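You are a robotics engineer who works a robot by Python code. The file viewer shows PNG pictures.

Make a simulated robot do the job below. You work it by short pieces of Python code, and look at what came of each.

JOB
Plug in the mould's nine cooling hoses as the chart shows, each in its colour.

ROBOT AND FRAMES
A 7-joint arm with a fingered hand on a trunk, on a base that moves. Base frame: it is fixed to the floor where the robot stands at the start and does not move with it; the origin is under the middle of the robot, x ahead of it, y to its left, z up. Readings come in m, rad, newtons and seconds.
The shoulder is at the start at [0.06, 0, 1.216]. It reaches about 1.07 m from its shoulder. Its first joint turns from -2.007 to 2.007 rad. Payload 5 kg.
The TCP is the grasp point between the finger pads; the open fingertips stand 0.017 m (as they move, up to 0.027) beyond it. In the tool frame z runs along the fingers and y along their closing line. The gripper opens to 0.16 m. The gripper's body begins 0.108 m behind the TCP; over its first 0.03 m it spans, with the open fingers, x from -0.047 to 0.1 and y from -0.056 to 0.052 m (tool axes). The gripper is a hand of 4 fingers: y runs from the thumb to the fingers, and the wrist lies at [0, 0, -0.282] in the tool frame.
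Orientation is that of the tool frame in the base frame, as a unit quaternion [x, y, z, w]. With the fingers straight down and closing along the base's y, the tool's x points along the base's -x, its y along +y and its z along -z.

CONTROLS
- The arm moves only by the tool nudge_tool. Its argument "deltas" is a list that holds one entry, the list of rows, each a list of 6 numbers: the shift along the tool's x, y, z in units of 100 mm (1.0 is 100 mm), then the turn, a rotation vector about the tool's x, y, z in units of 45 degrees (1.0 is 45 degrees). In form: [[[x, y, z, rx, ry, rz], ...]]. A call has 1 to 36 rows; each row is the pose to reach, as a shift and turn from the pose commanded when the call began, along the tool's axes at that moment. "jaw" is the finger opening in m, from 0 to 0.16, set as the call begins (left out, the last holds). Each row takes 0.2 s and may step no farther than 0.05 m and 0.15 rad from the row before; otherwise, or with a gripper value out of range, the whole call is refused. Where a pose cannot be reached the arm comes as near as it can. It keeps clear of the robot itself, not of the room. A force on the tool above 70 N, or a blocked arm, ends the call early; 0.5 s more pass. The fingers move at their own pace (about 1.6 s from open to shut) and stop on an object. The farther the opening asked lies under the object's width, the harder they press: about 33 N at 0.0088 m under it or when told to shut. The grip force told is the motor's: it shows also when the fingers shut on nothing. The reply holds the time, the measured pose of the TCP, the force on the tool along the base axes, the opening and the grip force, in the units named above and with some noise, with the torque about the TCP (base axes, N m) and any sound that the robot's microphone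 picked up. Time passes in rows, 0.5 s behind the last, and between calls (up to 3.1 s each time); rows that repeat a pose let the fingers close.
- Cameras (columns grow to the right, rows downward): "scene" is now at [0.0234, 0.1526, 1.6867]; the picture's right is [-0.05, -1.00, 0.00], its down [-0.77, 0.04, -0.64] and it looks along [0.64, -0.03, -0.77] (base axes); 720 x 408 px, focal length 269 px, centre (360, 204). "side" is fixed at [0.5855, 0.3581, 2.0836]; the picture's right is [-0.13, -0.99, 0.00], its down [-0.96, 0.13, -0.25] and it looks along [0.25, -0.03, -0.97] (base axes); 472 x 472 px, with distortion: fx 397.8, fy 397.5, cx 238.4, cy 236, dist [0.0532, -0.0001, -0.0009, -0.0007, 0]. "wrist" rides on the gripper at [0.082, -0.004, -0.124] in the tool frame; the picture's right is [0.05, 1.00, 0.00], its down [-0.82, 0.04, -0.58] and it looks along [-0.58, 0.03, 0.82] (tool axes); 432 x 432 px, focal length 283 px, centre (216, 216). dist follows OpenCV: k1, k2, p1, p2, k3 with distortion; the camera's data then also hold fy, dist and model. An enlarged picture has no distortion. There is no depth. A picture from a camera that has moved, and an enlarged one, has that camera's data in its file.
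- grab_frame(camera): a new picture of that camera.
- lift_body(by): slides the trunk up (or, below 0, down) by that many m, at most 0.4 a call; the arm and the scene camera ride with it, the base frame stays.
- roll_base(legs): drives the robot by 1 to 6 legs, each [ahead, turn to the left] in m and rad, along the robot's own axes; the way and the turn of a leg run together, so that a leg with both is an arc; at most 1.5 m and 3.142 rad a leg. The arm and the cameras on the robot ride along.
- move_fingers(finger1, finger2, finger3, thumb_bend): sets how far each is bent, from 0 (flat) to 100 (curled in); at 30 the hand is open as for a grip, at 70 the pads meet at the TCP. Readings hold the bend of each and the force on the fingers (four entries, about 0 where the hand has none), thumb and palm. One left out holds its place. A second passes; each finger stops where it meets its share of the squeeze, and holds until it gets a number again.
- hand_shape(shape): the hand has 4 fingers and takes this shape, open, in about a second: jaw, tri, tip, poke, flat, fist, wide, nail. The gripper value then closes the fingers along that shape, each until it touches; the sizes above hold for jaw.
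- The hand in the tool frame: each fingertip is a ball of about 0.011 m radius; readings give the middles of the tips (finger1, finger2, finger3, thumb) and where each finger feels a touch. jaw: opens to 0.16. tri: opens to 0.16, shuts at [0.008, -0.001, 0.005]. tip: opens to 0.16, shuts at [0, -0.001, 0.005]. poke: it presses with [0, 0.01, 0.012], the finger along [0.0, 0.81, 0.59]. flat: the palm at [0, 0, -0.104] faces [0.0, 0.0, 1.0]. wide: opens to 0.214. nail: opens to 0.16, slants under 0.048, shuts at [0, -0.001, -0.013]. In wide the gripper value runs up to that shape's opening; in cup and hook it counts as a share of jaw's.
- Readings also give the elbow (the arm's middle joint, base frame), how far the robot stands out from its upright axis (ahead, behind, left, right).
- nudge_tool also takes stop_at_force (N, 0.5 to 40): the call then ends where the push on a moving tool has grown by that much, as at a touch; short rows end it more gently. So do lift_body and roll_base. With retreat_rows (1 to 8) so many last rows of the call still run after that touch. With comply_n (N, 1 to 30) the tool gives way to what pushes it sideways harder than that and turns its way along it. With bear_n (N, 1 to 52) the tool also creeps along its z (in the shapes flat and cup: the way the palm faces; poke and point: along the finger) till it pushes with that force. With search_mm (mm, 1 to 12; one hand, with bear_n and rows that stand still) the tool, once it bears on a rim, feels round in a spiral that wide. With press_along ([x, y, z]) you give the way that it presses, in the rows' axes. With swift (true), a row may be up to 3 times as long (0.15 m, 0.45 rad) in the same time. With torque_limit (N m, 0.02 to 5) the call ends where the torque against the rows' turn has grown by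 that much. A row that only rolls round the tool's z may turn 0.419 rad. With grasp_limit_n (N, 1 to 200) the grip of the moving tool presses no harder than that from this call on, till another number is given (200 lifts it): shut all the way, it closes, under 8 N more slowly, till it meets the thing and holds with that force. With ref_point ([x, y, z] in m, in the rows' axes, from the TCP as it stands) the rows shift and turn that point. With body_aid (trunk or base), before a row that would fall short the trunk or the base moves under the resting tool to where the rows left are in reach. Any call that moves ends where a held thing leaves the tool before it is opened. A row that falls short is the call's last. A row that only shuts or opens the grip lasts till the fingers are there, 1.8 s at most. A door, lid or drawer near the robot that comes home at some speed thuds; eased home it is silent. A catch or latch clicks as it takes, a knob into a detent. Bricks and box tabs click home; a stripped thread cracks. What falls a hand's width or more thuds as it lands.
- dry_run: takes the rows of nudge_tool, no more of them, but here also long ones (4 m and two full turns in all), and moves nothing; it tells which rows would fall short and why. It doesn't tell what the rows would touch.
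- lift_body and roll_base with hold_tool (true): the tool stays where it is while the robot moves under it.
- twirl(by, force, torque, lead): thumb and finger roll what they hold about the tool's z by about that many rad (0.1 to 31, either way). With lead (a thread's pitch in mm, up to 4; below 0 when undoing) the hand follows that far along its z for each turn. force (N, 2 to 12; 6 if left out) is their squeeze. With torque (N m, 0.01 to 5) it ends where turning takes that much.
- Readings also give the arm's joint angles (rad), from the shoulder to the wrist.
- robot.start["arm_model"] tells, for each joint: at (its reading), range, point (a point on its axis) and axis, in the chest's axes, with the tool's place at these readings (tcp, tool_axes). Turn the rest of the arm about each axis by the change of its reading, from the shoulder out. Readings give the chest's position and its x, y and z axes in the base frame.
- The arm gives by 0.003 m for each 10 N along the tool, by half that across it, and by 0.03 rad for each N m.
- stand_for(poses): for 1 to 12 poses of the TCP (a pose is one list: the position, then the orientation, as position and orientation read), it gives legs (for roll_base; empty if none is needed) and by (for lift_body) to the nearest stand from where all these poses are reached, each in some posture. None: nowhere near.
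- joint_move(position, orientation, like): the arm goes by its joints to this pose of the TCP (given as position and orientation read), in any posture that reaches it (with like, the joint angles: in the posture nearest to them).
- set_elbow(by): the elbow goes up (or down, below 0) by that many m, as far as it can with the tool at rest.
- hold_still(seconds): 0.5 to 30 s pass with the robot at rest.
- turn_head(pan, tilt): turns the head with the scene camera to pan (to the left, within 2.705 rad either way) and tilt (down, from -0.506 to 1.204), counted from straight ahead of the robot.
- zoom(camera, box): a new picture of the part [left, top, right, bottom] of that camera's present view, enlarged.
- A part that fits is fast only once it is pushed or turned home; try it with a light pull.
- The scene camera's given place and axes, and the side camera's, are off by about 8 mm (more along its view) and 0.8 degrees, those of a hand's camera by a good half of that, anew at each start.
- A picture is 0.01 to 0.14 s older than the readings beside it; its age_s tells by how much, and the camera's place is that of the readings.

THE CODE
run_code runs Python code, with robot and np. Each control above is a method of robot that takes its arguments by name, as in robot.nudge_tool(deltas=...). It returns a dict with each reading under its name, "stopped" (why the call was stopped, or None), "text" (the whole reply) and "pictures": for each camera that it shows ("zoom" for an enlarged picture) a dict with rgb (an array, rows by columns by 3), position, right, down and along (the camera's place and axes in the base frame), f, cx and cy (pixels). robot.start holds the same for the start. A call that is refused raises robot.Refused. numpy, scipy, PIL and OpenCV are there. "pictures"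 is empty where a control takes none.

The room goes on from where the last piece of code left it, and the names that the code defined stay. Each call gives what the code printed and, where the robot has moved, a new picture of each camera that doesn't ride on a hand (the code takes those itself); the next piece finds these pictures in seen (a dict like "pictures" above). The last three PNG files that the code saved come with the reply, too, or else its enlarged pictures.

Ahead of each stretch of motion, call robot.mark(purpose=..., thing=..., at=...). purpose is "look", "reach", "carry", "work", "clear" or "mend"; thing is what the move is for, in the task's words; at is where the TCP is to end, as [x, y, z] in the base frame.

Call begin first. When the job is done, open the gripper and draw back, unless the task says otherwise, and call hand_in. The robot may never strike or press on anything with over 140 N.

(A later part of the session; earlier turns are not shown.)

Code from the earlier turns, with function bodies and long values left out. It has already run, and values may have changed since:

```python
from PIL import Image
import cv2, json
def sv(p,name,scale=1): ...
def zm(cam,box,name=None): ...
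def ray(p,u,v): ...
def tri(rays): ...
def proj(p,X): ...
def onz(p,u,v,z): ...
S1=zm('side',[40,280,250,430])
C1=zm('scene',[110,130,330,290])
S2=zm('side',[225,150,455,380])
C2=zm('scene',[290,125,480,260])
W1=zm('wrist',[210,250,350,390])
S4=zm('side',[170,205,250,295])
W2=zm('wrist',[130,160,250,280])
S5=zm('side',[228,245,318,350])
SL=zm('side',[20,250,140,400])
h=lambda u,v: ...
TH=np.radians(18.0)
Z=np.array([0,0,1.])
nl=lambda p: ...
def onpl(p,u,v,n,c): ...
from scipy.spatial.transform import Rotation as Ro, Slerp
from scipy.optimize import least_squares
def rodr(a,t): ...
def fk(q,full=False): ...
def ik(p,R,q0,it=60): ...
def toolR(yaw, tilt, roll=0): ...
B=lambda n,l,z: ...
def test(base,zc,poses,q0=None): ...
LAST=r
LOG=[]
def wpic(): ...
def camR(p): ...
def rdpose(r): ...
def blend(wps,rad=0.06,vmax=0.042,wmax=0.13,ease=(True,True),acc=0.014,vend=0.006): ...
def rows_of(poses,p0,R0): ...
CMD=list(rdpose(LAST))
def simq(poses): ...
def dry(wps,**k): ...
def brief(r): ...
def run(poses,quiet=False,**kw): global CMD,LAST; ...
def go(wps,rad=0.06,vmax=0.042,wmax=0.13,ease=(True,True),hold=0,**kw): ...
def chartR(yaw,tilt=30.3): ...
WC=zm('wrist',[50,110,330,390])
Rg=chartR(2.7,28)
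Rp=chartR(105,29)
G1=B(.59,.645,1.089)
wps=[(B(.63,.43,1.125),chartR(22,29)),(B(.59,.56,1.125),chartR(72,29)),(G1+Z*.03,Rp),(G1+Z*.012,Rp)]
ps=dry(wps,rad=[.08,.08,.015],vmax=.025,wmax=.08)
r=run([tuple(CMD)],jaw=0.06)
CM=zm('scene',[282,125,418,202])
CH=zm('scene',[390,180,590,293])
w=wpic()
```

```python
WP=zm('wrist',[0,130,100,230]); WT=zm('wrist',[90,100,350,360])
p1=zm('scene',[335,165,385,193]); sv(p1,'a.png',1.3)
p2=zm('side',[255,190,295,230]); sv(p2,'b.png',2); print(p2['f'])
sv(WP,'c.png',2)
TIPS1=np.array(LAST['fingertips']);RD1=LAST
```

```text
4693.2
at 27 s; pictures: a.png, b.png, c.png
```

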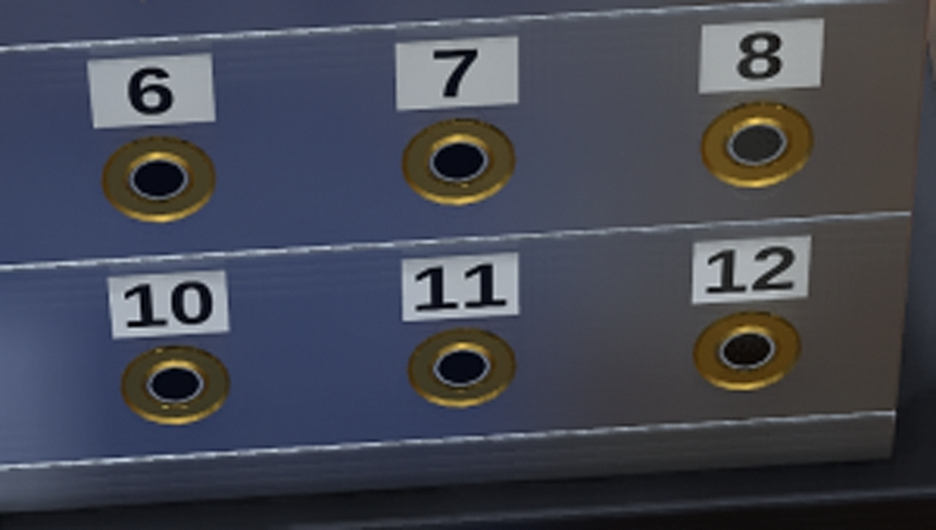

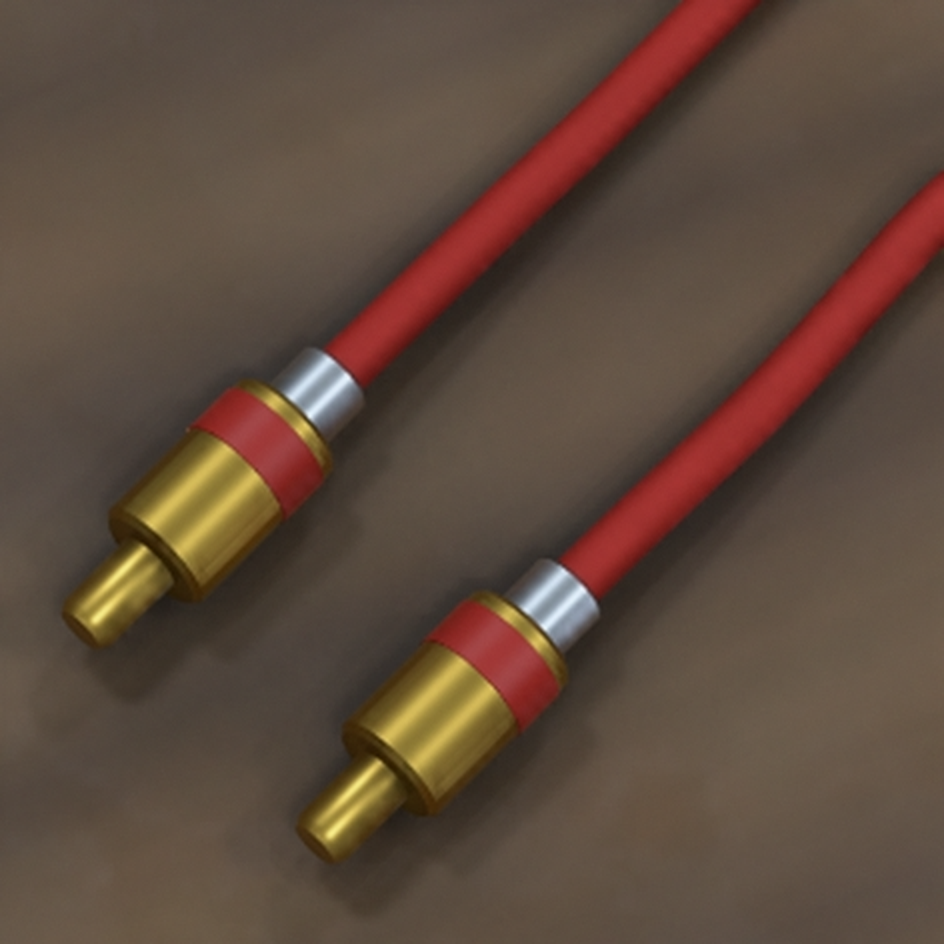

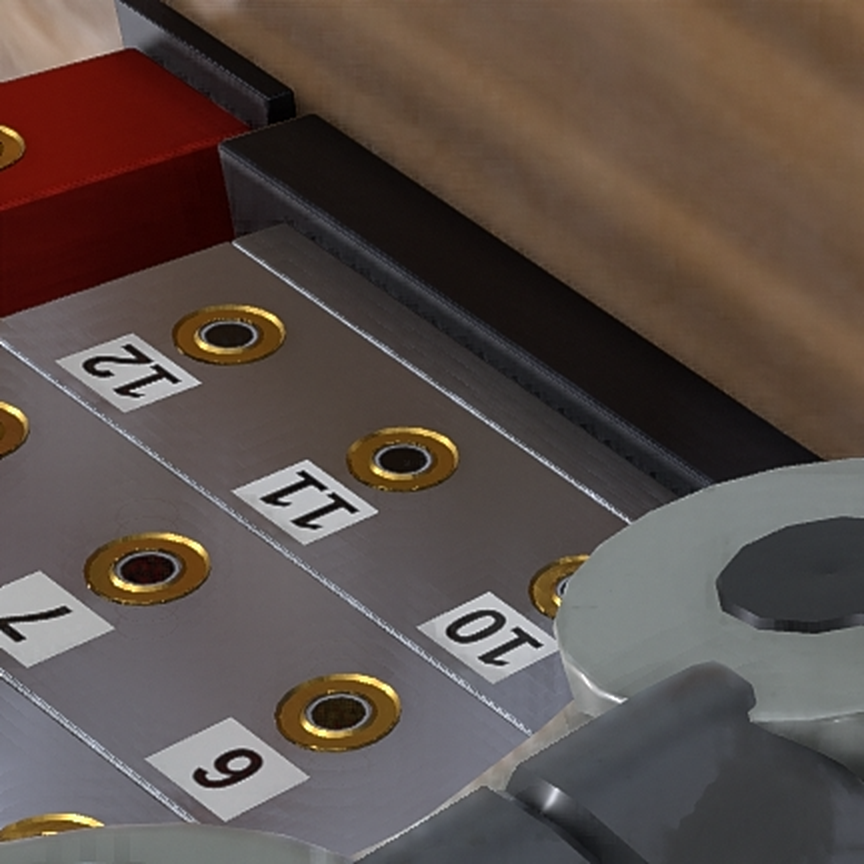

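```python
from scipy.ndimage import map_coordinates, gaussian_filter
GRID={'A':(.185,1),'B':(.185,0),'C':(.185,-1),'D':(-.185,1),'E':(-.185,0),'F':(-.185,-1)}
for i in range(12): GRID[str(i+1)]=(.09-.06*(i%4),1-i//4)
MO=np.array([.915,.268,.978,0.0])   # n,l,z of the centre, yaw
def face(mo=None):
    mo=MO if mo is None else mo
    a=TH+mo[3];n=np.array([np.cos(a),np.sin(a),0]);return B(*mo[:3]),n,np.cross(Z,n)
def sock(k,mo=None):
    c,n,l=face(mo);return c+l*GRID[k][0]+Z*.06*GRID[k][1]
def lab(p,s=0.8):
    key='lab%g'%s
    if key not in p:
        p[key]=gaussian_filter(cv2.cvtColor(np.ascontiguousarray(p['rgb']).astype(np.float32)/255,cv2.COLOR_RGB2Lab),(s,s,0))
    return p[key]
def samp(img,uv):
    return np.stack([map_coordinates(img[...,c],[uv[...,1],uv[...,0]],order=1,mode='nearest') for c in range(img.shape[2])],-1)
def findsock(p,k,rng=0.018,R0=0.011):
    c,n,l=face();X=sock(k);res=2e-4
    uv=proj(p,X);H,W_=p['rgb'].shape[:2]
    if (X-p['position'])@p['along']<.03 or not(0<uv[0]<W_ and 0<uv[1]<H): return None
    g=np.arange(-rng-.015,rng+.015,res);P=X+g[None,:,None]*(-l)+g[:,None,None]*(-Z)
    uv=proj(p,P);I=samp(lab(p),uv);ins=(uv[...,0]>0)&(uv[...,0]<W_-1)&(uv[...,1]>0)&(uv[...,1]<H-1)
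    br=np.clip((I[...,2]-1.0*np.abs(I[...,1]-4)-6)/8,0,1)*ins
    gg=np.arange(-70,71)*res;rr=np.hypot(*np.meshgrid(gg,gg))
    ker=((rr<R0)&(rr>.0058)).astype(np.float32);ker/=ker.sum();k2=((rr>R0)&(rr<.0138)).astype(np.float32);k3=(rr<.005).astype(np.float32)
    ker=ker-.6*k2/k2.sum()-.4*k3/k3.sum()
    sc=cv2.filter2D(br.astype(np.float32),-1,ker);sc[:70]=sc[-70:]=-1;sc[:,:70]=sc[:,-70:]=-1
    iy,ix=np.unravel_index(sc.argmax(),sc.shape)
    if sc.max()<.5: return None
    cx,cy,rad=g[ix],g[iy],R0
    for it in range(2):
        th=np.linspace(0,2*np.pi,72,endpoint=False);rs=np.arange(.0095,.0128,5e-5)
        a=cx+np.cos(th)[:,None]*rs;b=cy+np.sin(th)[:,None]*rs
        J=samp(lab(p),proj(p,X+a[...,None]*(-l)+b[...,None]*(-Z)));v=J[...,2]-J[...,1]
        gr=-np.gradient(gaussian_filter(v,(0,4)),axis=1);re=rs[gr.argmax(1)]
        ex,ey=cx+np.cos(th)*re,cy+np.sin(th)*re
        s=least_squares(lambda x:(np.hypot(ex-x[0],ey-x[1])-x[2])*1e3,[cx,cy,rad],loss='cauchy',f_scale=.15,x_scale=1e-3)
        cx,cy,rad=s.x
    inl=np.mean(np.abs(s.fun)<.35)
    return dict(uv=proj(p,X-l*cx-Z*cy),off=np.array([-cx,-cy]),rad=rad,inl=inl,sc=float(sc.max()))
OBS=[]
for cam,nm,p in [('wrist','W1',W1),('wrist','WC',WC),('wrist','WP',WP),('scene','CM',CM),('scene','C1',C1),('scene','C2',C2)]:
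    for k in GRID:
        d=findsock(p,k)
        if d:
            print(nm,k,(d['off']*1e3).round(1),round(d['rad']*1e3,2),round(d['inl'],2),round(d['sc'],2))
            if d['inl']>.6: OBS.append((cam,nm,p,k,d['uv']))
```

```text
W1 D [-2.4 -2.1] 11.49 0.88 0.86
W1 E [-2.  -1.8] 11.61 0.58 0.86
W1 F [-2.2 -1.6] 11.5 0.58 0.84
W1 2 [-4.6 -0.4] 11.51 0.47 0.51
WC A [-4.2 -1.1] 11.54 0.67 0.7
WC 1 [-3.4 -2.5] 11.34 0.56 0.85
WC 2 [-2.6 -2.9] 11.16 0.5 0.83
WC 3 [-2.3 -3.9] 11.33 0.47 0.76
WC 4 [-2.1 -4.9] 11.37 0.57 0.59
WP 6 [0.9 0.2] 11.5 0.78 0.76
WP 7 [ 1.2 -0.3] 11.64 0.68 0.82
WP 11 [0.9 0.3] 11.55 0.72 0.72
WP 12 [ 0.9 -0.4] 11.52 0.72 0.68
CM A [ 6.8 13.2] 11.55 0.79 0.84
CM B [ 5.9 14.5] 11.65 0.78 0.66
CM C [ 5.3 15.6] 11.71 0.69 0.53
CM D [10.6 19.6] 11.45 0.86 0.87
CM E [10.1 20.9] 11.27 0.81 0.59
CM 1 [ 7.5 14.8] 11.35 0.78 0.86
CM 2 [ 8.1 15.9] 11.35 0.86 0.8
CM 3 [ 8.6 17. ] 11.26 0.82 0.84
CM 4 [ 9.5 17.9] 11.28 0.78 0.87
CM 5 [ 7.  16.2] 11.64 0.72 0.79
CM 6 [ 7.5 17.2] 11.5 0.86 0.63
CM 7 [ 8.1 18.3] 11.34 0.81 0.78
CM 8 [ 8.9 19.3] 11.19 0.79 0.87
CM 9 [ 6.1 17.4] 11.46 0.62 0.55
CM 10 [ 6.7 18.6] 11.3 0.74 0.56
CM 11 [ 7.5 19.6] 11.35 0.64 0.67
CM 12 [ 8.8 20.7] 11.48 0.67 0.65
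C1 A [8.4 6.6] 11.51 0.64 0.73
C1 D [10.1 13.3] 10.97 0.49 0.72
C1 1 [8.  8.3] 11.64 0.46 0.55
C2 D [ 9.9 13.7] 10.78 0.54 0.76
at 27 s; pictures: none, as the robot has not moved
```

```python
OBS=[]
for cam,nm,p in [('wrist','W1',W1),('wrist','WC',WC),('wrist','WP',WP),('scene','CM',CM),('scene','C1',C1),('scene','C2',C2)]:
    for k in GRID:
        d=findsock(p,k,rng=.024,R0=.0115)
        if d and d['inl']>.45 and d['sc']>.55: OBS.append((cam,nm,p,k,d['uv']))
for k,a in [('D',(610,400)),('E',(617,452)),('F',(625,501)),('4',(272,554)),('8',(297,598)),('12',(322,640)),('3',(57,653)),('7',(94,693)),('11',(128,730))]: OBS.append(('side','S4',S4,k,np.array(h(*a))))
for k,a in [('A',(552,331)),('B',(598,345)),('C',(642,356)),('1',(765,233)),('5',(802,250)),('9',(835,266)),('2',(900,171))]: OBS.append(('side','SL',SL,k,np.array(h(*a))))
# loose points
q18=lambda u,v:((u+.5)/1.8-.5,(v+.5)/1.8-.5); q15=lambda u,v:((u+.5)/1.5-.5,(v+.5)/1.5-.5)
PTS={}
for nm,a,b,c,d in [('r1',(354,52),(435,760),(226,95),(266,235)),('r2',(541,62),(263,717),(329,135),(335,247)),('k1',(131,472),(717,478),(38,243),(155,356)),('k2',(180,559),(687,401),(52,294),(166,384)),('k3',(246,749),(662,235),(58,390),(178,443)),('k4',(368,884),(561,97),(110,477),(216,490))]:
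    PTS[nm]=[('side','S5',S5,h(*a)),('wrist','W1',W2,h(*b)),('scene','CM',CH,q18(*c)),('scene','C1',C2,q15(*d))]
for nm,a,c,d in [('r3',(215,135),(611,63),(505,165)),('b',(307,157),(847,168),(649,198)),('b2',(367,269),(1002,444),(745,336)),('k',(243,389),(584,604),(514,490)),('b3',(327,140),(909,151),(684,180))]:
    PTS[nm]=[('side','S2',S2,a),('scene','CM',CH,q18(*c)),('scene','C1',C2,q15(*d))]
PTS['TL']=[('side','S1',S1,(22,281)),('wrist','WC',WC,h(780,521)),('scene','C1',C1,q15(165,246))]
PTS['BL']=[('side','S1',S1,(160,378)),('wrist','WC',WC,h(722,55)),('scene','C1',C1,q15(358,569))]
PTS['BR']=[('side','S1',S1,(454,215)),('wrist','WC',WC,h(72,55)),('wrist','W1',W2,h(744,110)),('scene','C1',C1,q15(837,398))]
PTS['TR']=[('side','S4',S4,h(511,876)),('wrist','W1',W1,h(323,417))]
def fixcam(p,e):
    R=camR(p);R2=R@Ro.from_rotvec(e[3:]).as_matrix();q=dict(p);q.update(position=np.array(p['position'])+R@e[:3],right=R2[:,0],down=R2[:,1],along=R2[:,2]);return q
def bundle(extra=None):
    views=sorted({o[1] for o in OBS if o[0]!='side'}|{o[1] for v in PTS.values() for o in v if o[0]!='side'})
    keys=list(PTS);X0=[tri([ray(o[2],*o[3]) for o in PTS[k]])[0] for k in keys]
    def unpack(x): return x[:4],dict(wrist=x[4:10],scene=x[10:16],side=x[16:22]),{v:x[22+6*i:28+6*i] for i,v in enumerate(views)},x[22+6*len(views):].reshape(-1,3)
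    def res(x,show=False):
        mo,ce,ve,X=unpack(x);out=[];cache={}
        def cam(c,nm,p):
            if id(p) not in cache: cache[id(p)]=fixcam(p,ce[c]+ve.get(nm,0))
            return cache[id(p)]
        def add(c,nm,p,P,uv,sig,k):
            q=cam(c,nm,p);e=(proj(q,P)-uv)*((P-q['position'])@q['along'])/q['f'];out.extend(e/sig)
            if show: SH.setdefault(nm,[]).append(np.linalg.norm(e)*1e3)
        for c,nm,p,k,uv in OBS: add(c,nm,p,sock(k,mo),uv,3e-4,k)
        for k,P in zip(keys,X):
            for c,nm,p,uv in PTS[k]: add(c,nm,p,P,np.array(uv),7e-4,k)
        out.extend(ce['wrist']/np.r_[[.003]*3,[.006]*3]);out.extend(ce['scene']/np.r_[.006,.006,.012,[.011]*3]);out.extend(ce['side']/np.r_[.006,.006,.012,[.011]*3])
        for v in views: out.extend(ve[v]/np.r_[[.0004]*3,[.001]*3])
        if extra: out.extend(extra(ce,ve,mo))
        return np.array(out)
    x0=np.r_[MO,np.zeros(18+6*len(views)),np.ravel(X0)]
    s=least_squares(res,x0,loss='soft_l1',f_scale=2,x_scale=1e-3)
    global SH;SH={};res(s.x,True)
    mo,ce,ve,X=unpack(s.x);sd=np.sqrt(np.diag(np.linalg.inv(s.jac.T@s.jac)))
    print('mo',mo,sd[:4]);[print(c,ce[c]*1e3,(sd[4+6*i:10+6*i]*1e3).round(1)) for i,c in enumerate(ce)]
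    print({k:round(float(np.mean(v)),2) for k,v in SH.items()});print({k:(v*1e3).round(1).tolist() for k,v in ve.items()})
    return mo,ce,dict(zip(keys,X))
mo,CE,XP=bundle()
for k,v in XP.items(): print(k,nl(v))
sv(WT,'a.png',2);print(TIPS1)
```

```text
mo [ 0.9237  0.2717  0.9754 -0.0014] [0.002  0.0022 0.0021 0.0032]
wrist [  3.1855   0.8985  -0.613   -4.5792   3.7875 -10.7669] [1.7 1.7 2.3 2.3 2.5 2.7]
scene [ 2.7092 -2.1947  9.0325 -9.7186 -0.4438 13.0898] [1.6 2.3 2.5 1.9 2.  2.4]
side [-0.5604 -5.9277  0.8683  0.9991 -1.8757 -0.3054] [2.3 2.3 2.3 1.5 1.4 3. ]
{'W1': 0.41, 'WC': 0.48, 'WP': 0.13, 'CM': 0.32, 'C1': 0.48, 'C2': 0.12, 'S4': 0.22, 'SL': 0.38, 'S5': 0.21, 'S2': 0.57, 'S1': 0.59}
{'C1': [0.0, -0.0, 0.0, 0.2, 0.0, -0.1], 'C2': [-0.0, 0.0, -0.1, -0.1, -0.1, -0.3], 'CM': [0.0, -0.0, 0.1, -0.2, 0.1, 0.5], 'W1': [-0.1, -0.1, -0.0, 0.5, -0.4, 0.1], 'WC': [0.1, 0.3, -0.0, -1.2, 0.3, -0.6], 'WP': [0.1, -0.1, 0.0, 0.4, 0.2, 0.3]}
r1 [ 0.8916 -0.018   0.8688]
r2 [ 0.8617 -0.0766  0.8601]
k1 [0.795  0.1135 0.8585]
k2 [0.7613 0.1112 0.8569]
k3 [0.6956 0.1181 0.8583]
k4 [0.6393 0.1004 0.8598]
r3 [ 0.9014 -0.2679  0.8642]
b [ 0.8096 -0.3804  0.8604]
b2 [ 0.619  -0.373   0.8643]
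k [ 0.547  -0.1199  0.8658]
b3 [ 0.8199 -0.424   0.8598]
TL [0.7922 0.5796 1.1149]
BL [0.64   0.5716 0.8578]
BR [0.6596 0.1539 0.8568]
TR [0.8109 0.1603 1.116 ]
[[ 0.0301  0.0399  0.006 ]
 [-0.0009  0.0407  0.0063]
 [-0.0301  0.0408  0.0062]
 [ 0.     -0.0426  0.0037]]
at 27 s; pictures: a.png
```

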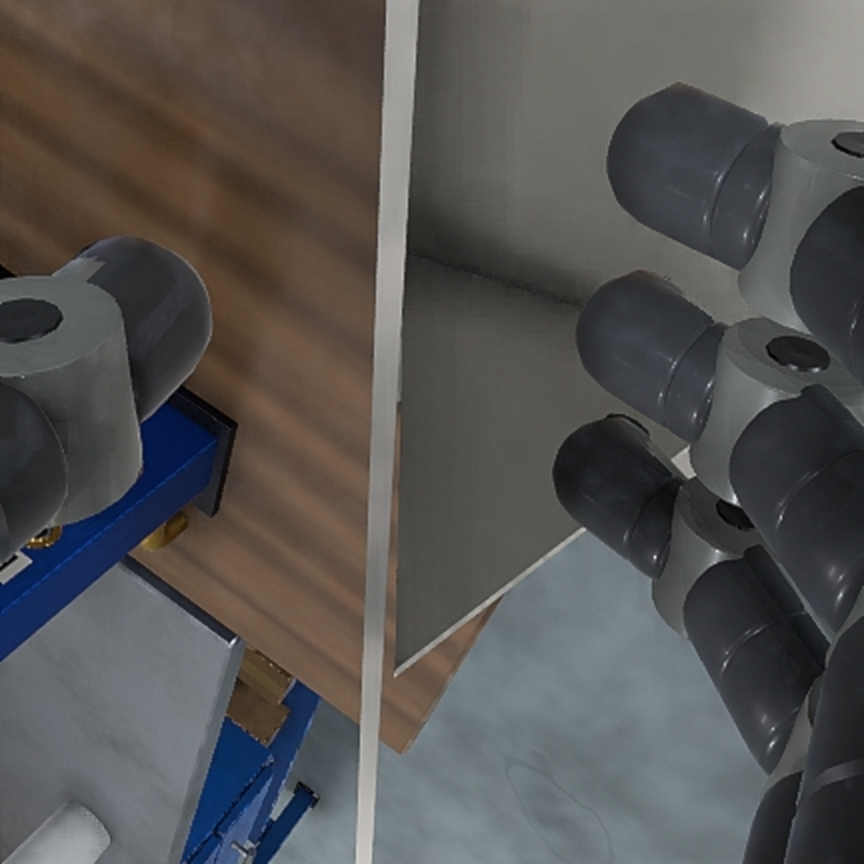

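```python
MO=mo.copy();ZT=0.850
MOUNT=[]
def addmount(r,w):
    p,R=rdpose(r);MOUNT.append(np.r_[R.T@(w['position']-p),Ro.from_matrix(R.T@camR(w)).as_rotvec()])
addmount(robot.start,W1);addmount(RD1,WT)
def toolpose(w):
    m=np.mean(MOUNT,0);R=camR(w)@Ro.from_rotvec(m[3:]).as_matrix().T;return np.array(w['position'])-R@m[:3],R
def look(cam,box=None):
    p=zm(cam,box) if box is not None else robot.grab_frame(camera=cam)['pictures'][cam]
    q=fixcam(p,CE[cam]);q['raw']={k:v for k,v in p.items() if k!='rgb'};q['cam']=cam
    return q
def other(r):
    global LAST,CMD
    LAST=r;LOG.append(r['text']);return r
r=go([(CMD[0]-CMD[1][:,2]*.04,chartR(105,24))],vmax=.025,ease=(True,False))
z0=r['chest position'][2]
r=other(robot.lift_body(by=0.15));CMD[0]=CMD[0]+Z*(r['chest position'][2]-z0);brief(r)
addmount(r,wpic())
wps=[(B(.66,.35,1.22),toolR(5,10)),(B(.74,.1,1.08),toolR(0,40))]
ps=dry(wps,rad=.15);print(simq(ps)[::2].round(2))
```

```text
t 27.7 nl [0.5863 0.6617 1.1219] err [ 1.2954 -2.0142  0.9152] F [-0.1 -0.6 -0.2] T [ 0.02 -0.02 -0.02] gap 0.0592 grip 0.1 q [-0.86  0.94  0.55  0.92 -1.42  2.16 -1.3 ]  
t 30.0 nl [0.5864 0.6612 1.2717] err [ 1.4572 -2.4873  0.9152] F [ 0.2 -0.4 -0.4] T [ 0.03  0.   -0.03] gap 0.0592 grip 0.1 q [-0.86  0.94  0.56  0.91 -1.43  2.17 -1.3 ]  
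18 rows; every row is in reach
fingertips at the last pose, as now bent (base frame): [[0.644, 0.354, 1.057], [0.665, 0.361, 1.077], [0.687, 0.368, 1.096], [0.69, 0.282, 1.078]]
[[-0.81  0.91  0.59  1.   -1.39  2.1  -1.23  0.  ]
 [-0.58  0.77  0.73  1.34 -1.27  1.82 -1.    0.  ]
 [-0.29  0.62  0.84  1.66 -1.13  1.5  -0.85  0.  ]
 [-0.01  0.49  0.91  1.9  -1.01  1.21 -0.8   0.  ]
 [ 0.23  0.39  0.95  2.09 -0.94  0.92 -0.78  0.  ]
 [ 0.38  0.33  0.89  2.24 -0.97  0.62 -0.69  0.  ]
 [ 0.31  0.32  0.61  2.36 -1.34  0.31 -0.28  0.  ]
 [ 0.52  0.47  0.64  2.43 -2.48  0.42  0.61  0.  ]
 [ 0.78  0.68  0.74  2.44 -2.86  0.66  0.6   0.  ]]
at 30 s; pictures: scene, side
```

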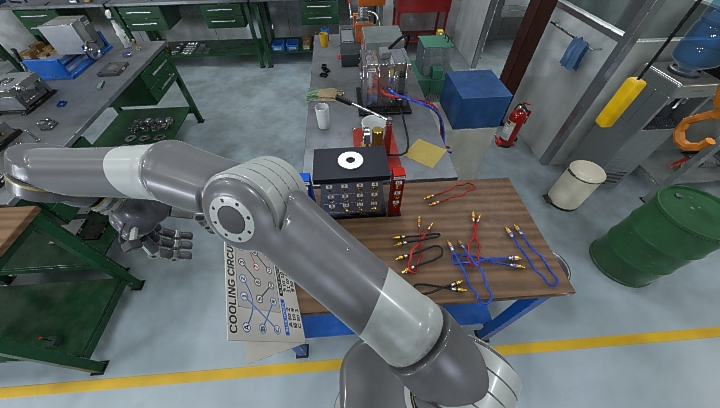

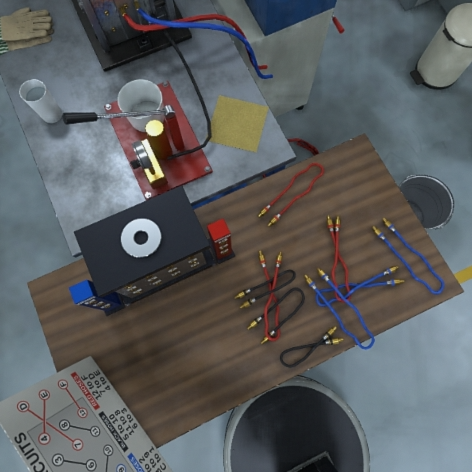

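```python
CM2=zm('scene',[290,160,420,233])
def chest(): return np.array(LAST['chest position']),np.array(LAST['chest axes']).T
def wfk(q):
    c,Rc=chest();p,R,pts,_=fk(q,True);return c+Rc@p,Rc@R,c+pts@Rc.T
def wik(p,R,q0):
    c,Rc=chest();return ik(Rc.T@(p-c),Rc.T@R,q0)
def jcheck(q1,n=11):
    q0=np.array(LAST['joint angles'])
    for t in np.linspace(0,1,n):
        p,R,pts=wfk(q0+(q1-q0)*t);print(round(t,1),'tcp',nl(p).round(3),'z',nl(R[:,2]).round(2),'x',nl(R[:,0]).round(2),'wrist',nl(pts[5]).round(2),'elbow',nl(pts[3]).round(2))
P1,R1=B(.73,-.10,1.0),toolR(8,40)
q1,e=wik(P1,R1,[.5,.8,0,2.2,-.8,-.6,-1.]);print(q1,e);jcheck(q1)
```

```text
[ 0.5851  0.8405 -0.0847  2.1378 -0.809  -0.7485 -1.1054] 0.0001663022502479054
0.0 tcp [0.587 0.661 1.272] z [ 0.1  -0.4  -0.91] x [-0.97 -0.25  0.  ] wrist [0.56 0.77 1.53] elbow [0.43 0.4  1.57]
0.1 tcp [0.698 0.6   1.23 ] z [ 0.2  -0.39 -0.9 ] x [-0.94 -0.32 -0.07] wrist [0.64 0.71 1.48] elbow [0.47 0.37 1.57]
0.2 tcp [0.79  0.525 1.189] z [ 0.27 -0.37 -0.89] x [-0.92 -0.38 -0.13] wrist [0.71 0.63 1.44] elbow [0.5  0.33 1.57]
0.3 tcp [0.859 0.439 1.146] z [ 0.32 -0.33 -0.89] x [-0.89 -0.42 -0.16] wrist [0.77 0.53 1.4 ] elbow [0.52 0.28 1.57]
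0.4 tcp [0.903 0.346 1.104] z [ 0.35 -0.28 -0.9 ] x [-0.87 -0.45 -0.2 ] wrist [0.8  0.42 1.36] elbow [0.54 0.24 1.58]
0.5 tcp [0.92  0.252 1.065] z [ 0.37 -0.21 -0.91] x [-0.86 -0.46 -0.24] wrist [0.82 0.31 1.32] elbow [0.55 0.19 1.58]
0.6 tcp [0.914 0.16  1.032] z [ 0.39 -0.14 -0.91] x [-0.85 -0.43 -0.3 ] wrist [0.8  0.2  1.29] elbow [0.55 0.14 1.58]
0.7 tcp [0.887 0.077 1.007] z [ 0.42 -0.06 -0.91] x [-0.85 -0.39 -0.37] wrist [0.77 0.09 1.26] elbow [0.54 0.09 1.59]
0.8 tcp [0.844 0.005 0.993] z [ 0.47  0.02 -0.88] x [-0.84 -0.31 -0.45] wrist [0.71 0.   1.24] elbow [0.53 0.04 1.59]
0.9 tcp [ 0.79  -0.054  0.99 ] z [ 0.54  0.07 -0.84] x [-0.81 -0.22 -0.55] wrist [ 0.64 -0.07  1.23] elbow [ 0.51 -0.    1.59]
1.0 tcp [ 0.73 -0.1   1.  ] z [ 0.64  0.09 -0.77] x [-0.76 -0.11 -0.64] wrist [ 0.55 -0.13  1.22] elbow [ 0.48 -0.04  1.6 ]
at 30 s; pictures: 067_zoom.png
```

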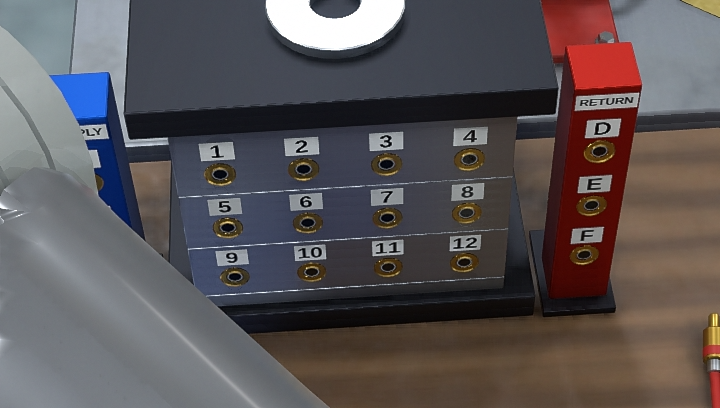

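```python
robot.mark(purpose='reach',thing='blue hose',at=B(.735,-.115,.862).tolist())
wps=[(B(.62,.38,1.23),toolR(5,0)),(B(.62,.12,1.10),toolR(6,8))]
ps=dry(wps,rad=.15,ease=(True,False))
r=run(ps,jaw=.04);addmount(r,wpic())
q1,e=wik(P1,R1,[.5,.8,0,2.2,-.8,-.6,-1.]);print(q1,e);jcheck(q1,7)
```

```text
15 rows; every row is in reach
fingertips at the last pose, as now bent (base frame): [[0.511, 0.329, 1.091], [0.538, 0.341, 1.095], [0.565, 0.353, 1.099], [0.571, 0.265, 1.097]]
t 33.6 nl [0.6187 0.1186 1.1002] err [-1.2658 -1.3944  0.2   ] F [-0.5  0.8 -0.2] T [-0.04 -0.02 -0.02] gap 0.0392 grip 0.0 q [ 0.77  0.43  0.77  2.4  -0.89  0.45 -1.15]  
[ 0.5889  0.8391 -0.0841  2.1351 -0.8174 -0.7461 -1.1005] 0.00017615053267119323
0.0 tcp [0.62  0.119 1.101] z [ 0.14  0.01 -0.99] x [-0.99 -0.1  -0.14] wrist [0.58 0.12 1.38] elbow [0.38 0.03 1.71]
0.2 tcp [0.658 0.097 1.081] z [ 0.24  0.08 -0.97] x [-0.97 -0.07 -0.24] wrist [0.59 0.08 1.35] elbow [0.4  0.01 1.69]
0.3 tcp [0.69  0.067 1.062] z [ 0.33  0.11 -0.94] x [-0.94 -0.04 -0.34] wrist [0.6  0.04 1.33] elbow [ 0.42 -0.    1.67]
0.5 tcp [0.714 0.029 1.043] z [ 0.43  0.12 -0.9 ] x [-0.9  -0.02 -0.43] wrist [ 0.59 -0.01  1.3 ] elbow [ 0.43 -0.02  1.66]
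0.7 tcp [ 0.728 -0.013  1.026] z [ 0.51  0.12 -0.85] x [-0.86 -0.02 -0.51] wrist [ 0.58 -0.05  1.27] elbow [ 0.45 -0.03  1.64]
0.8 tcp [ 0.733 -0.057  1.011] z [ 0.58  0.1  -0.81] x [-0.81 -0.05 -0.59] wrist [ 0.57 -0.09  1.24] elbow [ 0.47 -0.04  1.62]
1.0 tcp [ 0.73 -0.1   1.  ] z [ 0.64  0.09 -0.77] x [-0.76 -0.11 -0.64] wrist [ 0.55 -0.13  1.22] elbow [ 0.48 -0.04  1.6 ]
at 34 s; pictures: scene, side
```

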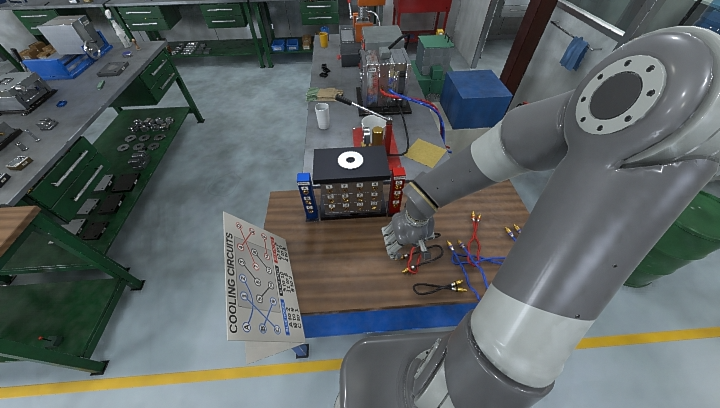

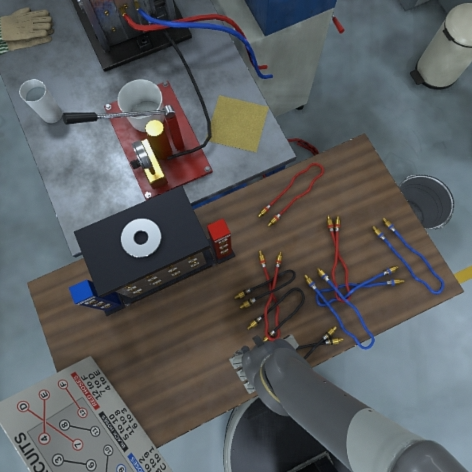

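```python
CM3=zm('scene',[290,160,420,233])
r=other(robot.hand_shape(shape='tip'));print(r['bend'],r['fingertips'],r['finger_gap'])
w=wpic();addmount(r,w);sv(w,'a.png',1.3)
sv(zm('scene',[350,200,470,290]),'b.png');sv(zm('side',[170,300,330,440]),'c.png',1.3)
```

```text
[6.0, 30.0, 6.0, 31.0] [[0.0291, 0.1204, -0.0113], [-0.0001, 0.0902, 0.0069], [-0.0298, 0.1192, -0.0106], [0.0007, -0.0883, 0.0062]] 0.1601
at 35 s; pictures: scene, side, a.png, b.png, c.png
```

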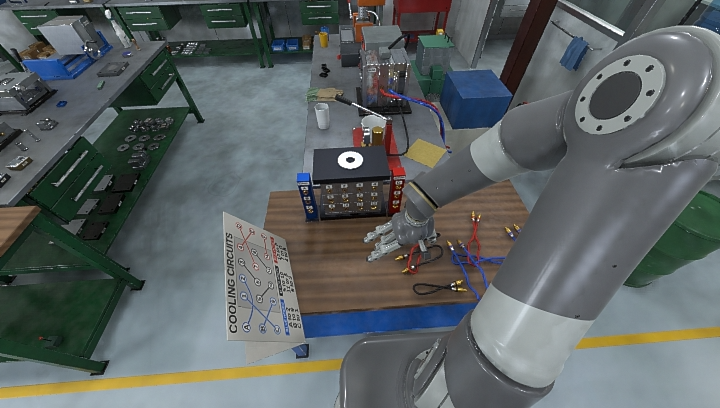

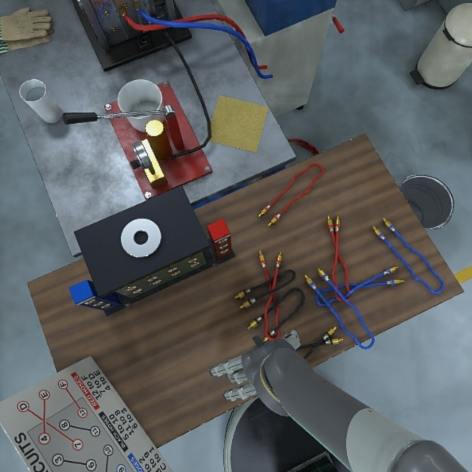

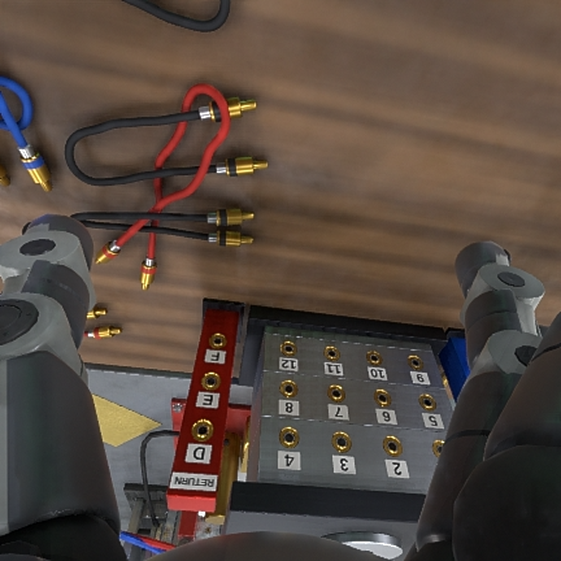

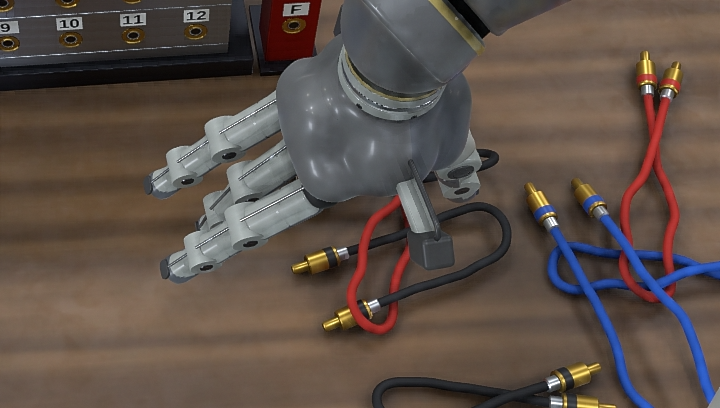

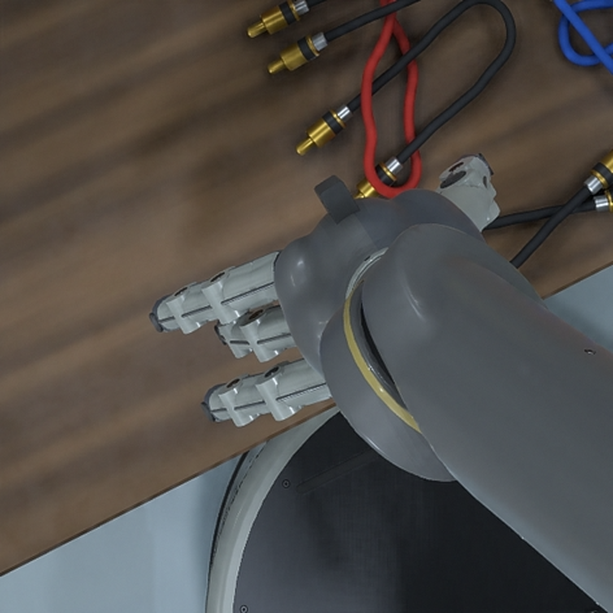

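```python
WM=zm('wrist',[120,215,350,445]) if False else zm('wrist',[130,202,360,432]); WK=zm('wrist',[40,50,230,240])
r=other(robot.move_fingers(finger2=61,finger3=100,thumb_bend=61));print(r['bend'],r['fingertips'],r['finger_gap'],r['finger forces'],r['shape'],r['time'])
w=wpic();addmount(r,w);sv(w,'a.png',1.3)
sv(zm('scene',[350,200,470,290]),'b.png');sv(zm('side',[190,310,310,430]),'c.png',1.)
```

```text
[2.0, 51.0, 43.0, 61.0] [[0.0296, 0.1231, -0.0127], [-0.0002, 0.0453, 0.0136], [-0.0304, 0.0631, 0.0143], [0.0003, -0.0553, 0.0131]] 0.1673 [0.0, 0.1, 0.0, 0.1, 0.0, 0.1] fingers 35.8
at 36 s; pictures: scene, side, a.png, b.png, c.png
```

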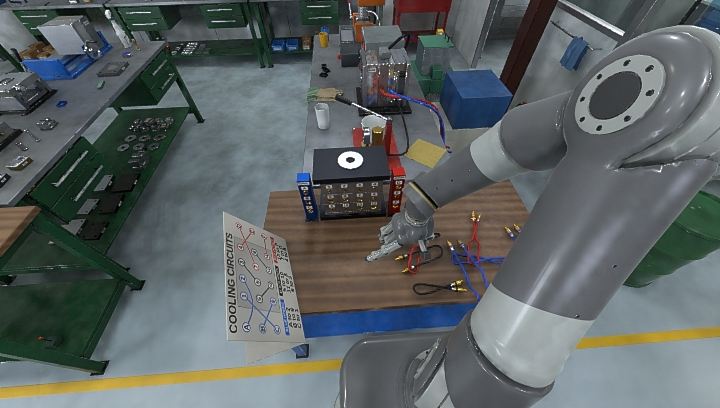

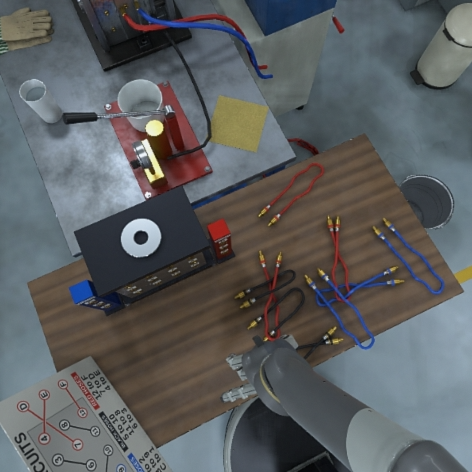

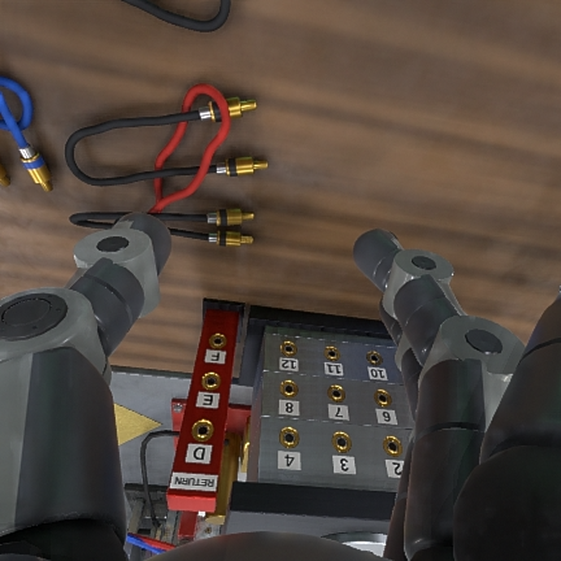

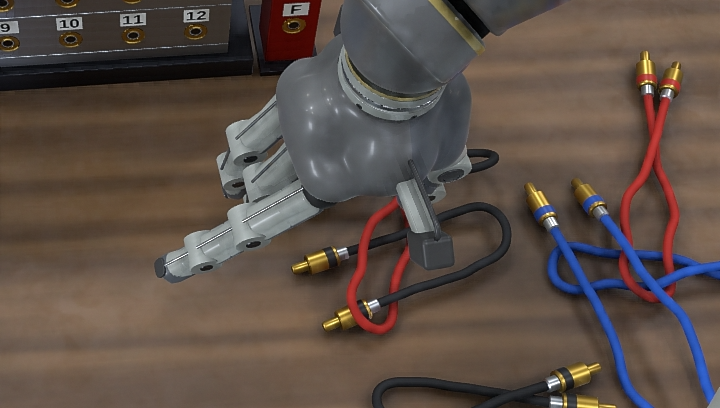

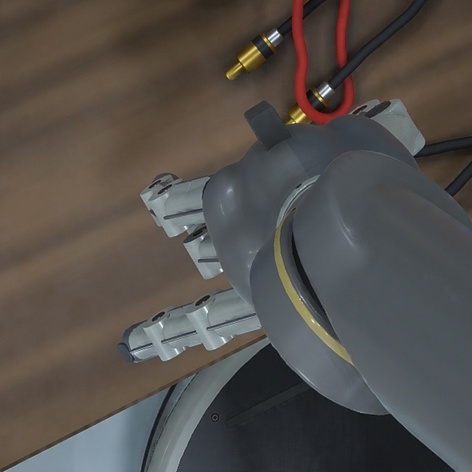

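```python
r=other(robot.joint_move(position=P1.tolist(),orientation=Ro.from_matrix(R1).as_quat().tolist(),like=q1.tolist()));CMD=[P1,R1];brief(r)
print(r['bend'],r['fingertips'],r['finger_gap'],r['finger forces'],r['shape'],r['time'])
w=wpic();addmount(r,w);sv(w,'a.png',1.5)
sv(zm('scene',[410,190,530,280]),'b.png');sv(zm('side',[270,230,410,370]),'c.png',1.)
```

```text
t 38.6 nl [ 0.7308 -0.1005  1.0004] err [ 0.7961 -0.5497  0.4   ] F [0.3 0.2 0.1] T [-0.01  0.   -0.02] gap 0.1427 grip 0.1 q [ 0.59  0.84 -0.09  2.14 -0.82 -0.75 -1.09]  
[2.0, 61.0, 90.0, 61.0] [[0.0296, 0.1231, -0.0127], [0.0002, 0.029, 0.0056], [-0.0296, -0.0254, -0.029], [0.0006, -0.0311, 0.0042]] 0.1427 [0.0, 0.1, 0.0, 0.1, 0.1, 0.1] fingers 38.6
at 39 s; pictures: scene, side, a.png, b.png, c.png
```

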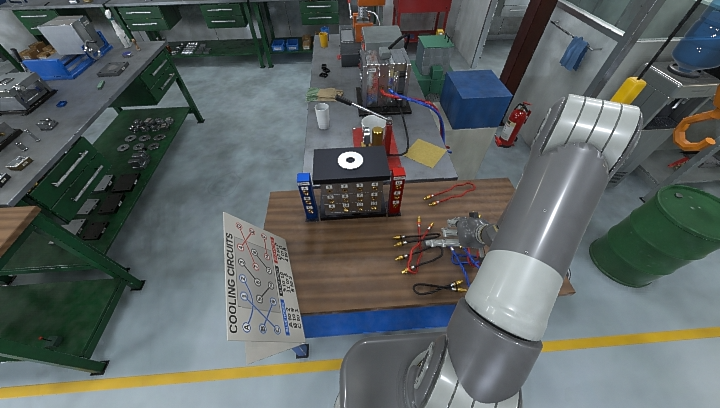

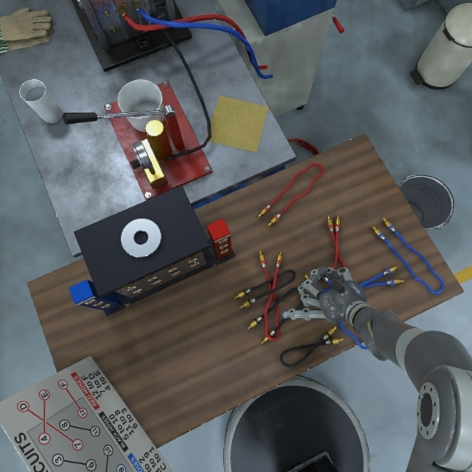

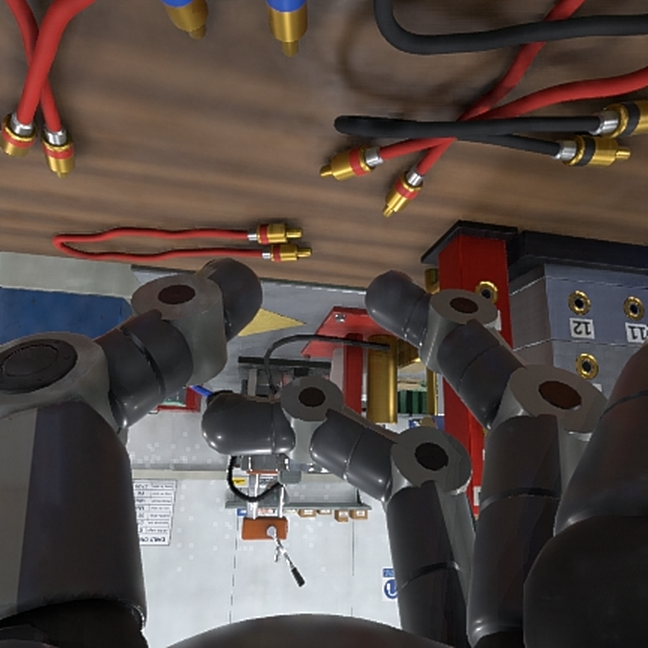

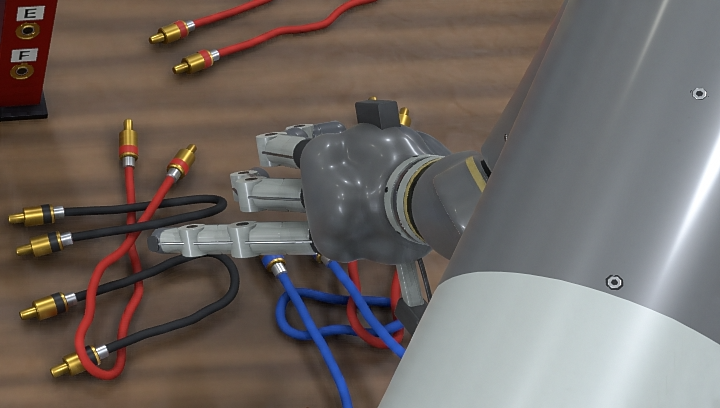

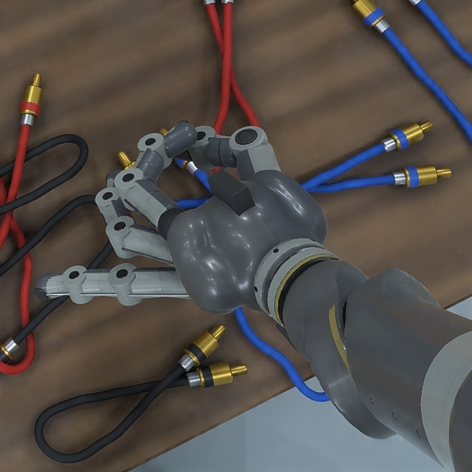

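```python
def intool(q):
    p,R=toolpose(q['raw']) if q['cam']=='wrist' else TOOL
    o=dict(q);o.update(position=R.T@(q['position']-p),right=R.T@q['right'],down=R.T@q['down'],along=R.T@q['along']);return o
wz=look('wrist',[80,130,350,400]);TOOL=toolpose(wz['raw']);wt=intool(wz)
sz=look('side',[275,255,355,335]);st=intool(sz)
def draw(p,pts,name,scale=2,balls=()):
    im=cv2.resize(np.ascontiguousarray(p['rgb']),None,fx=scale,fy=scale,interpolation=cv2.INTER_CUBIC)
    for X in pts:
        u=(proj(p,X)+.5)*scale-.5
        if np.all(np.abs(u)<5000): cv2.circle(im,(int(round(u[0])),int(round(u[1]))),1,(0,255,0),-1)
    for X,rad in balls:
        d=np.array(X)-p['position'];d/=np.linalg.norm(d);a=np.cross(d,[.3,.5,.8]);a/=np.linalg.norm(a);b=np.cross(d,a)
        for t in np.linspace(0,6.28,50):
            u=(proj(p,np.array(X)+rad*(a*np.cos(t)+b*np.sin(t)))+.5)*scale-.5
            if np.all(np.abs(u)<5000): cv2.circle(im,(int(round(u[0])),int(round(u[1]))),1,(255,0,255),-1)
    Image.fromarray(im).save(name)
balls=[(t,.011) for t in LAST['fingertips']]
draw(wt,[],'a.png',2,balls);draw(st,[],'b.png',2,balls)
print(np.std(MOUNT,0)*1e3)
```

```text
[0.5658 1.1552 0.3859 1.2636 1.1615 0.9419]
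at 39 s; pictures: a.png, b.png
```

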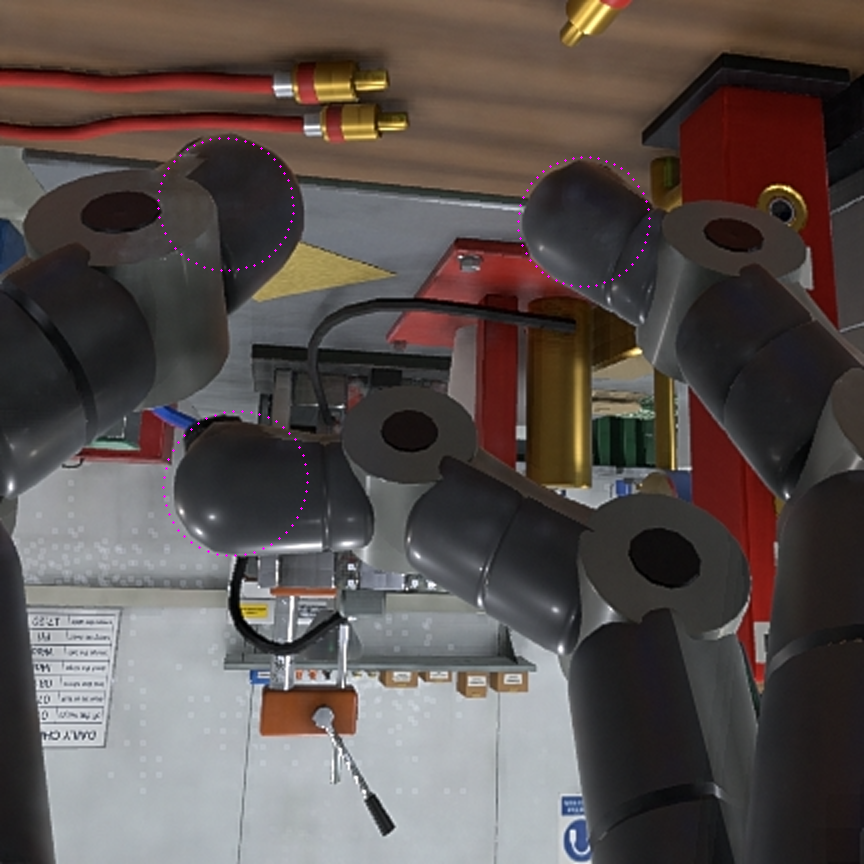

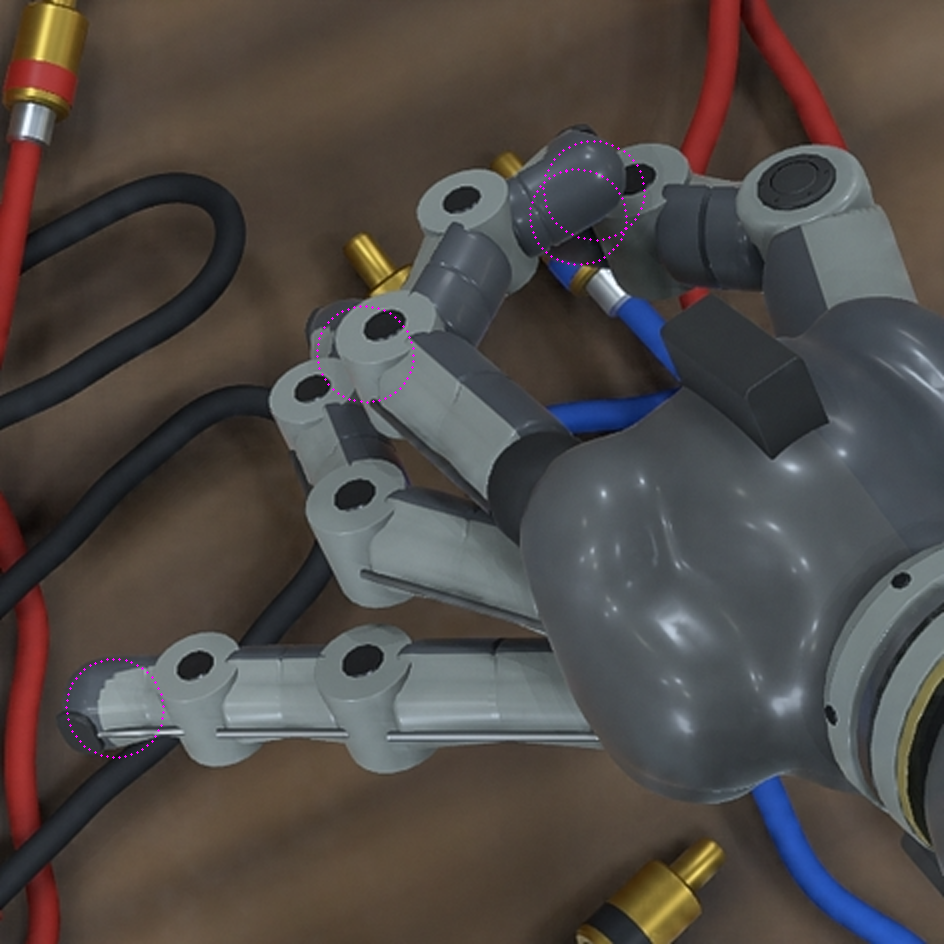

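```python
ex=np.array([1.,0,0])
def knuck(x0,a,b):
    def res(v): 
        c=np.array([x0,v[0],v[1]]);return np.r_[proj(wt,c+ex*v[2])-h(*a),proj(st,c-ex*v[2])-h(*b)]
    s=least_squares(res,[0,-.03,.011]);return s.x,s.fun
for nm,x0,a,b in [('f3dip',-.03,(410,430),(462,199)),('f3pip',-.03,(665,557),(384,325)),('f2dip',0,(733,234),(312,388)),('thdip',0,(120,211),(636,177))]:
    print(nm,knuck(x0,a,b))
for nm,x,b in [('f2pip',-.012,(354,494)),('thpip',-.016,(797,181)),('f1dip',.019,(196,664)),('f1pip',.018,(362,660))]:
    print(nm,onpl(st,*h(*b),ex,x))
```

```text
f3dip (array([ 0.0017, -0.0287,  0.0147]), array([ 1.8484, -3.6466,  5.1812,  3.1113]))
f3pip (array([ 0.0359, -0.0491,  0.0138]), array([ 1.7917, -3.5615,  5.5531,  3.3587]))
f2dip (array([ 0.0481, -0.01  ,  0.0101]), array([-0.5169, -3.0073,  1.6082,  4.2281]))
thdip (array([-0.0509,  0.0102, -0.0055]), array([ 0.9882, -0.1769,  1.293 , -0.5278]))
f2pip [-0.012   0.0596 -0.0477]
thpip [-0.016  -0.0626 -0.0492]
f1dip [ 0.019   0.1047 -0.0284]
f1pip [ 0.018   0.0773 -0.0593]
at 39 s; pictures: none, as the robot has not moved
```

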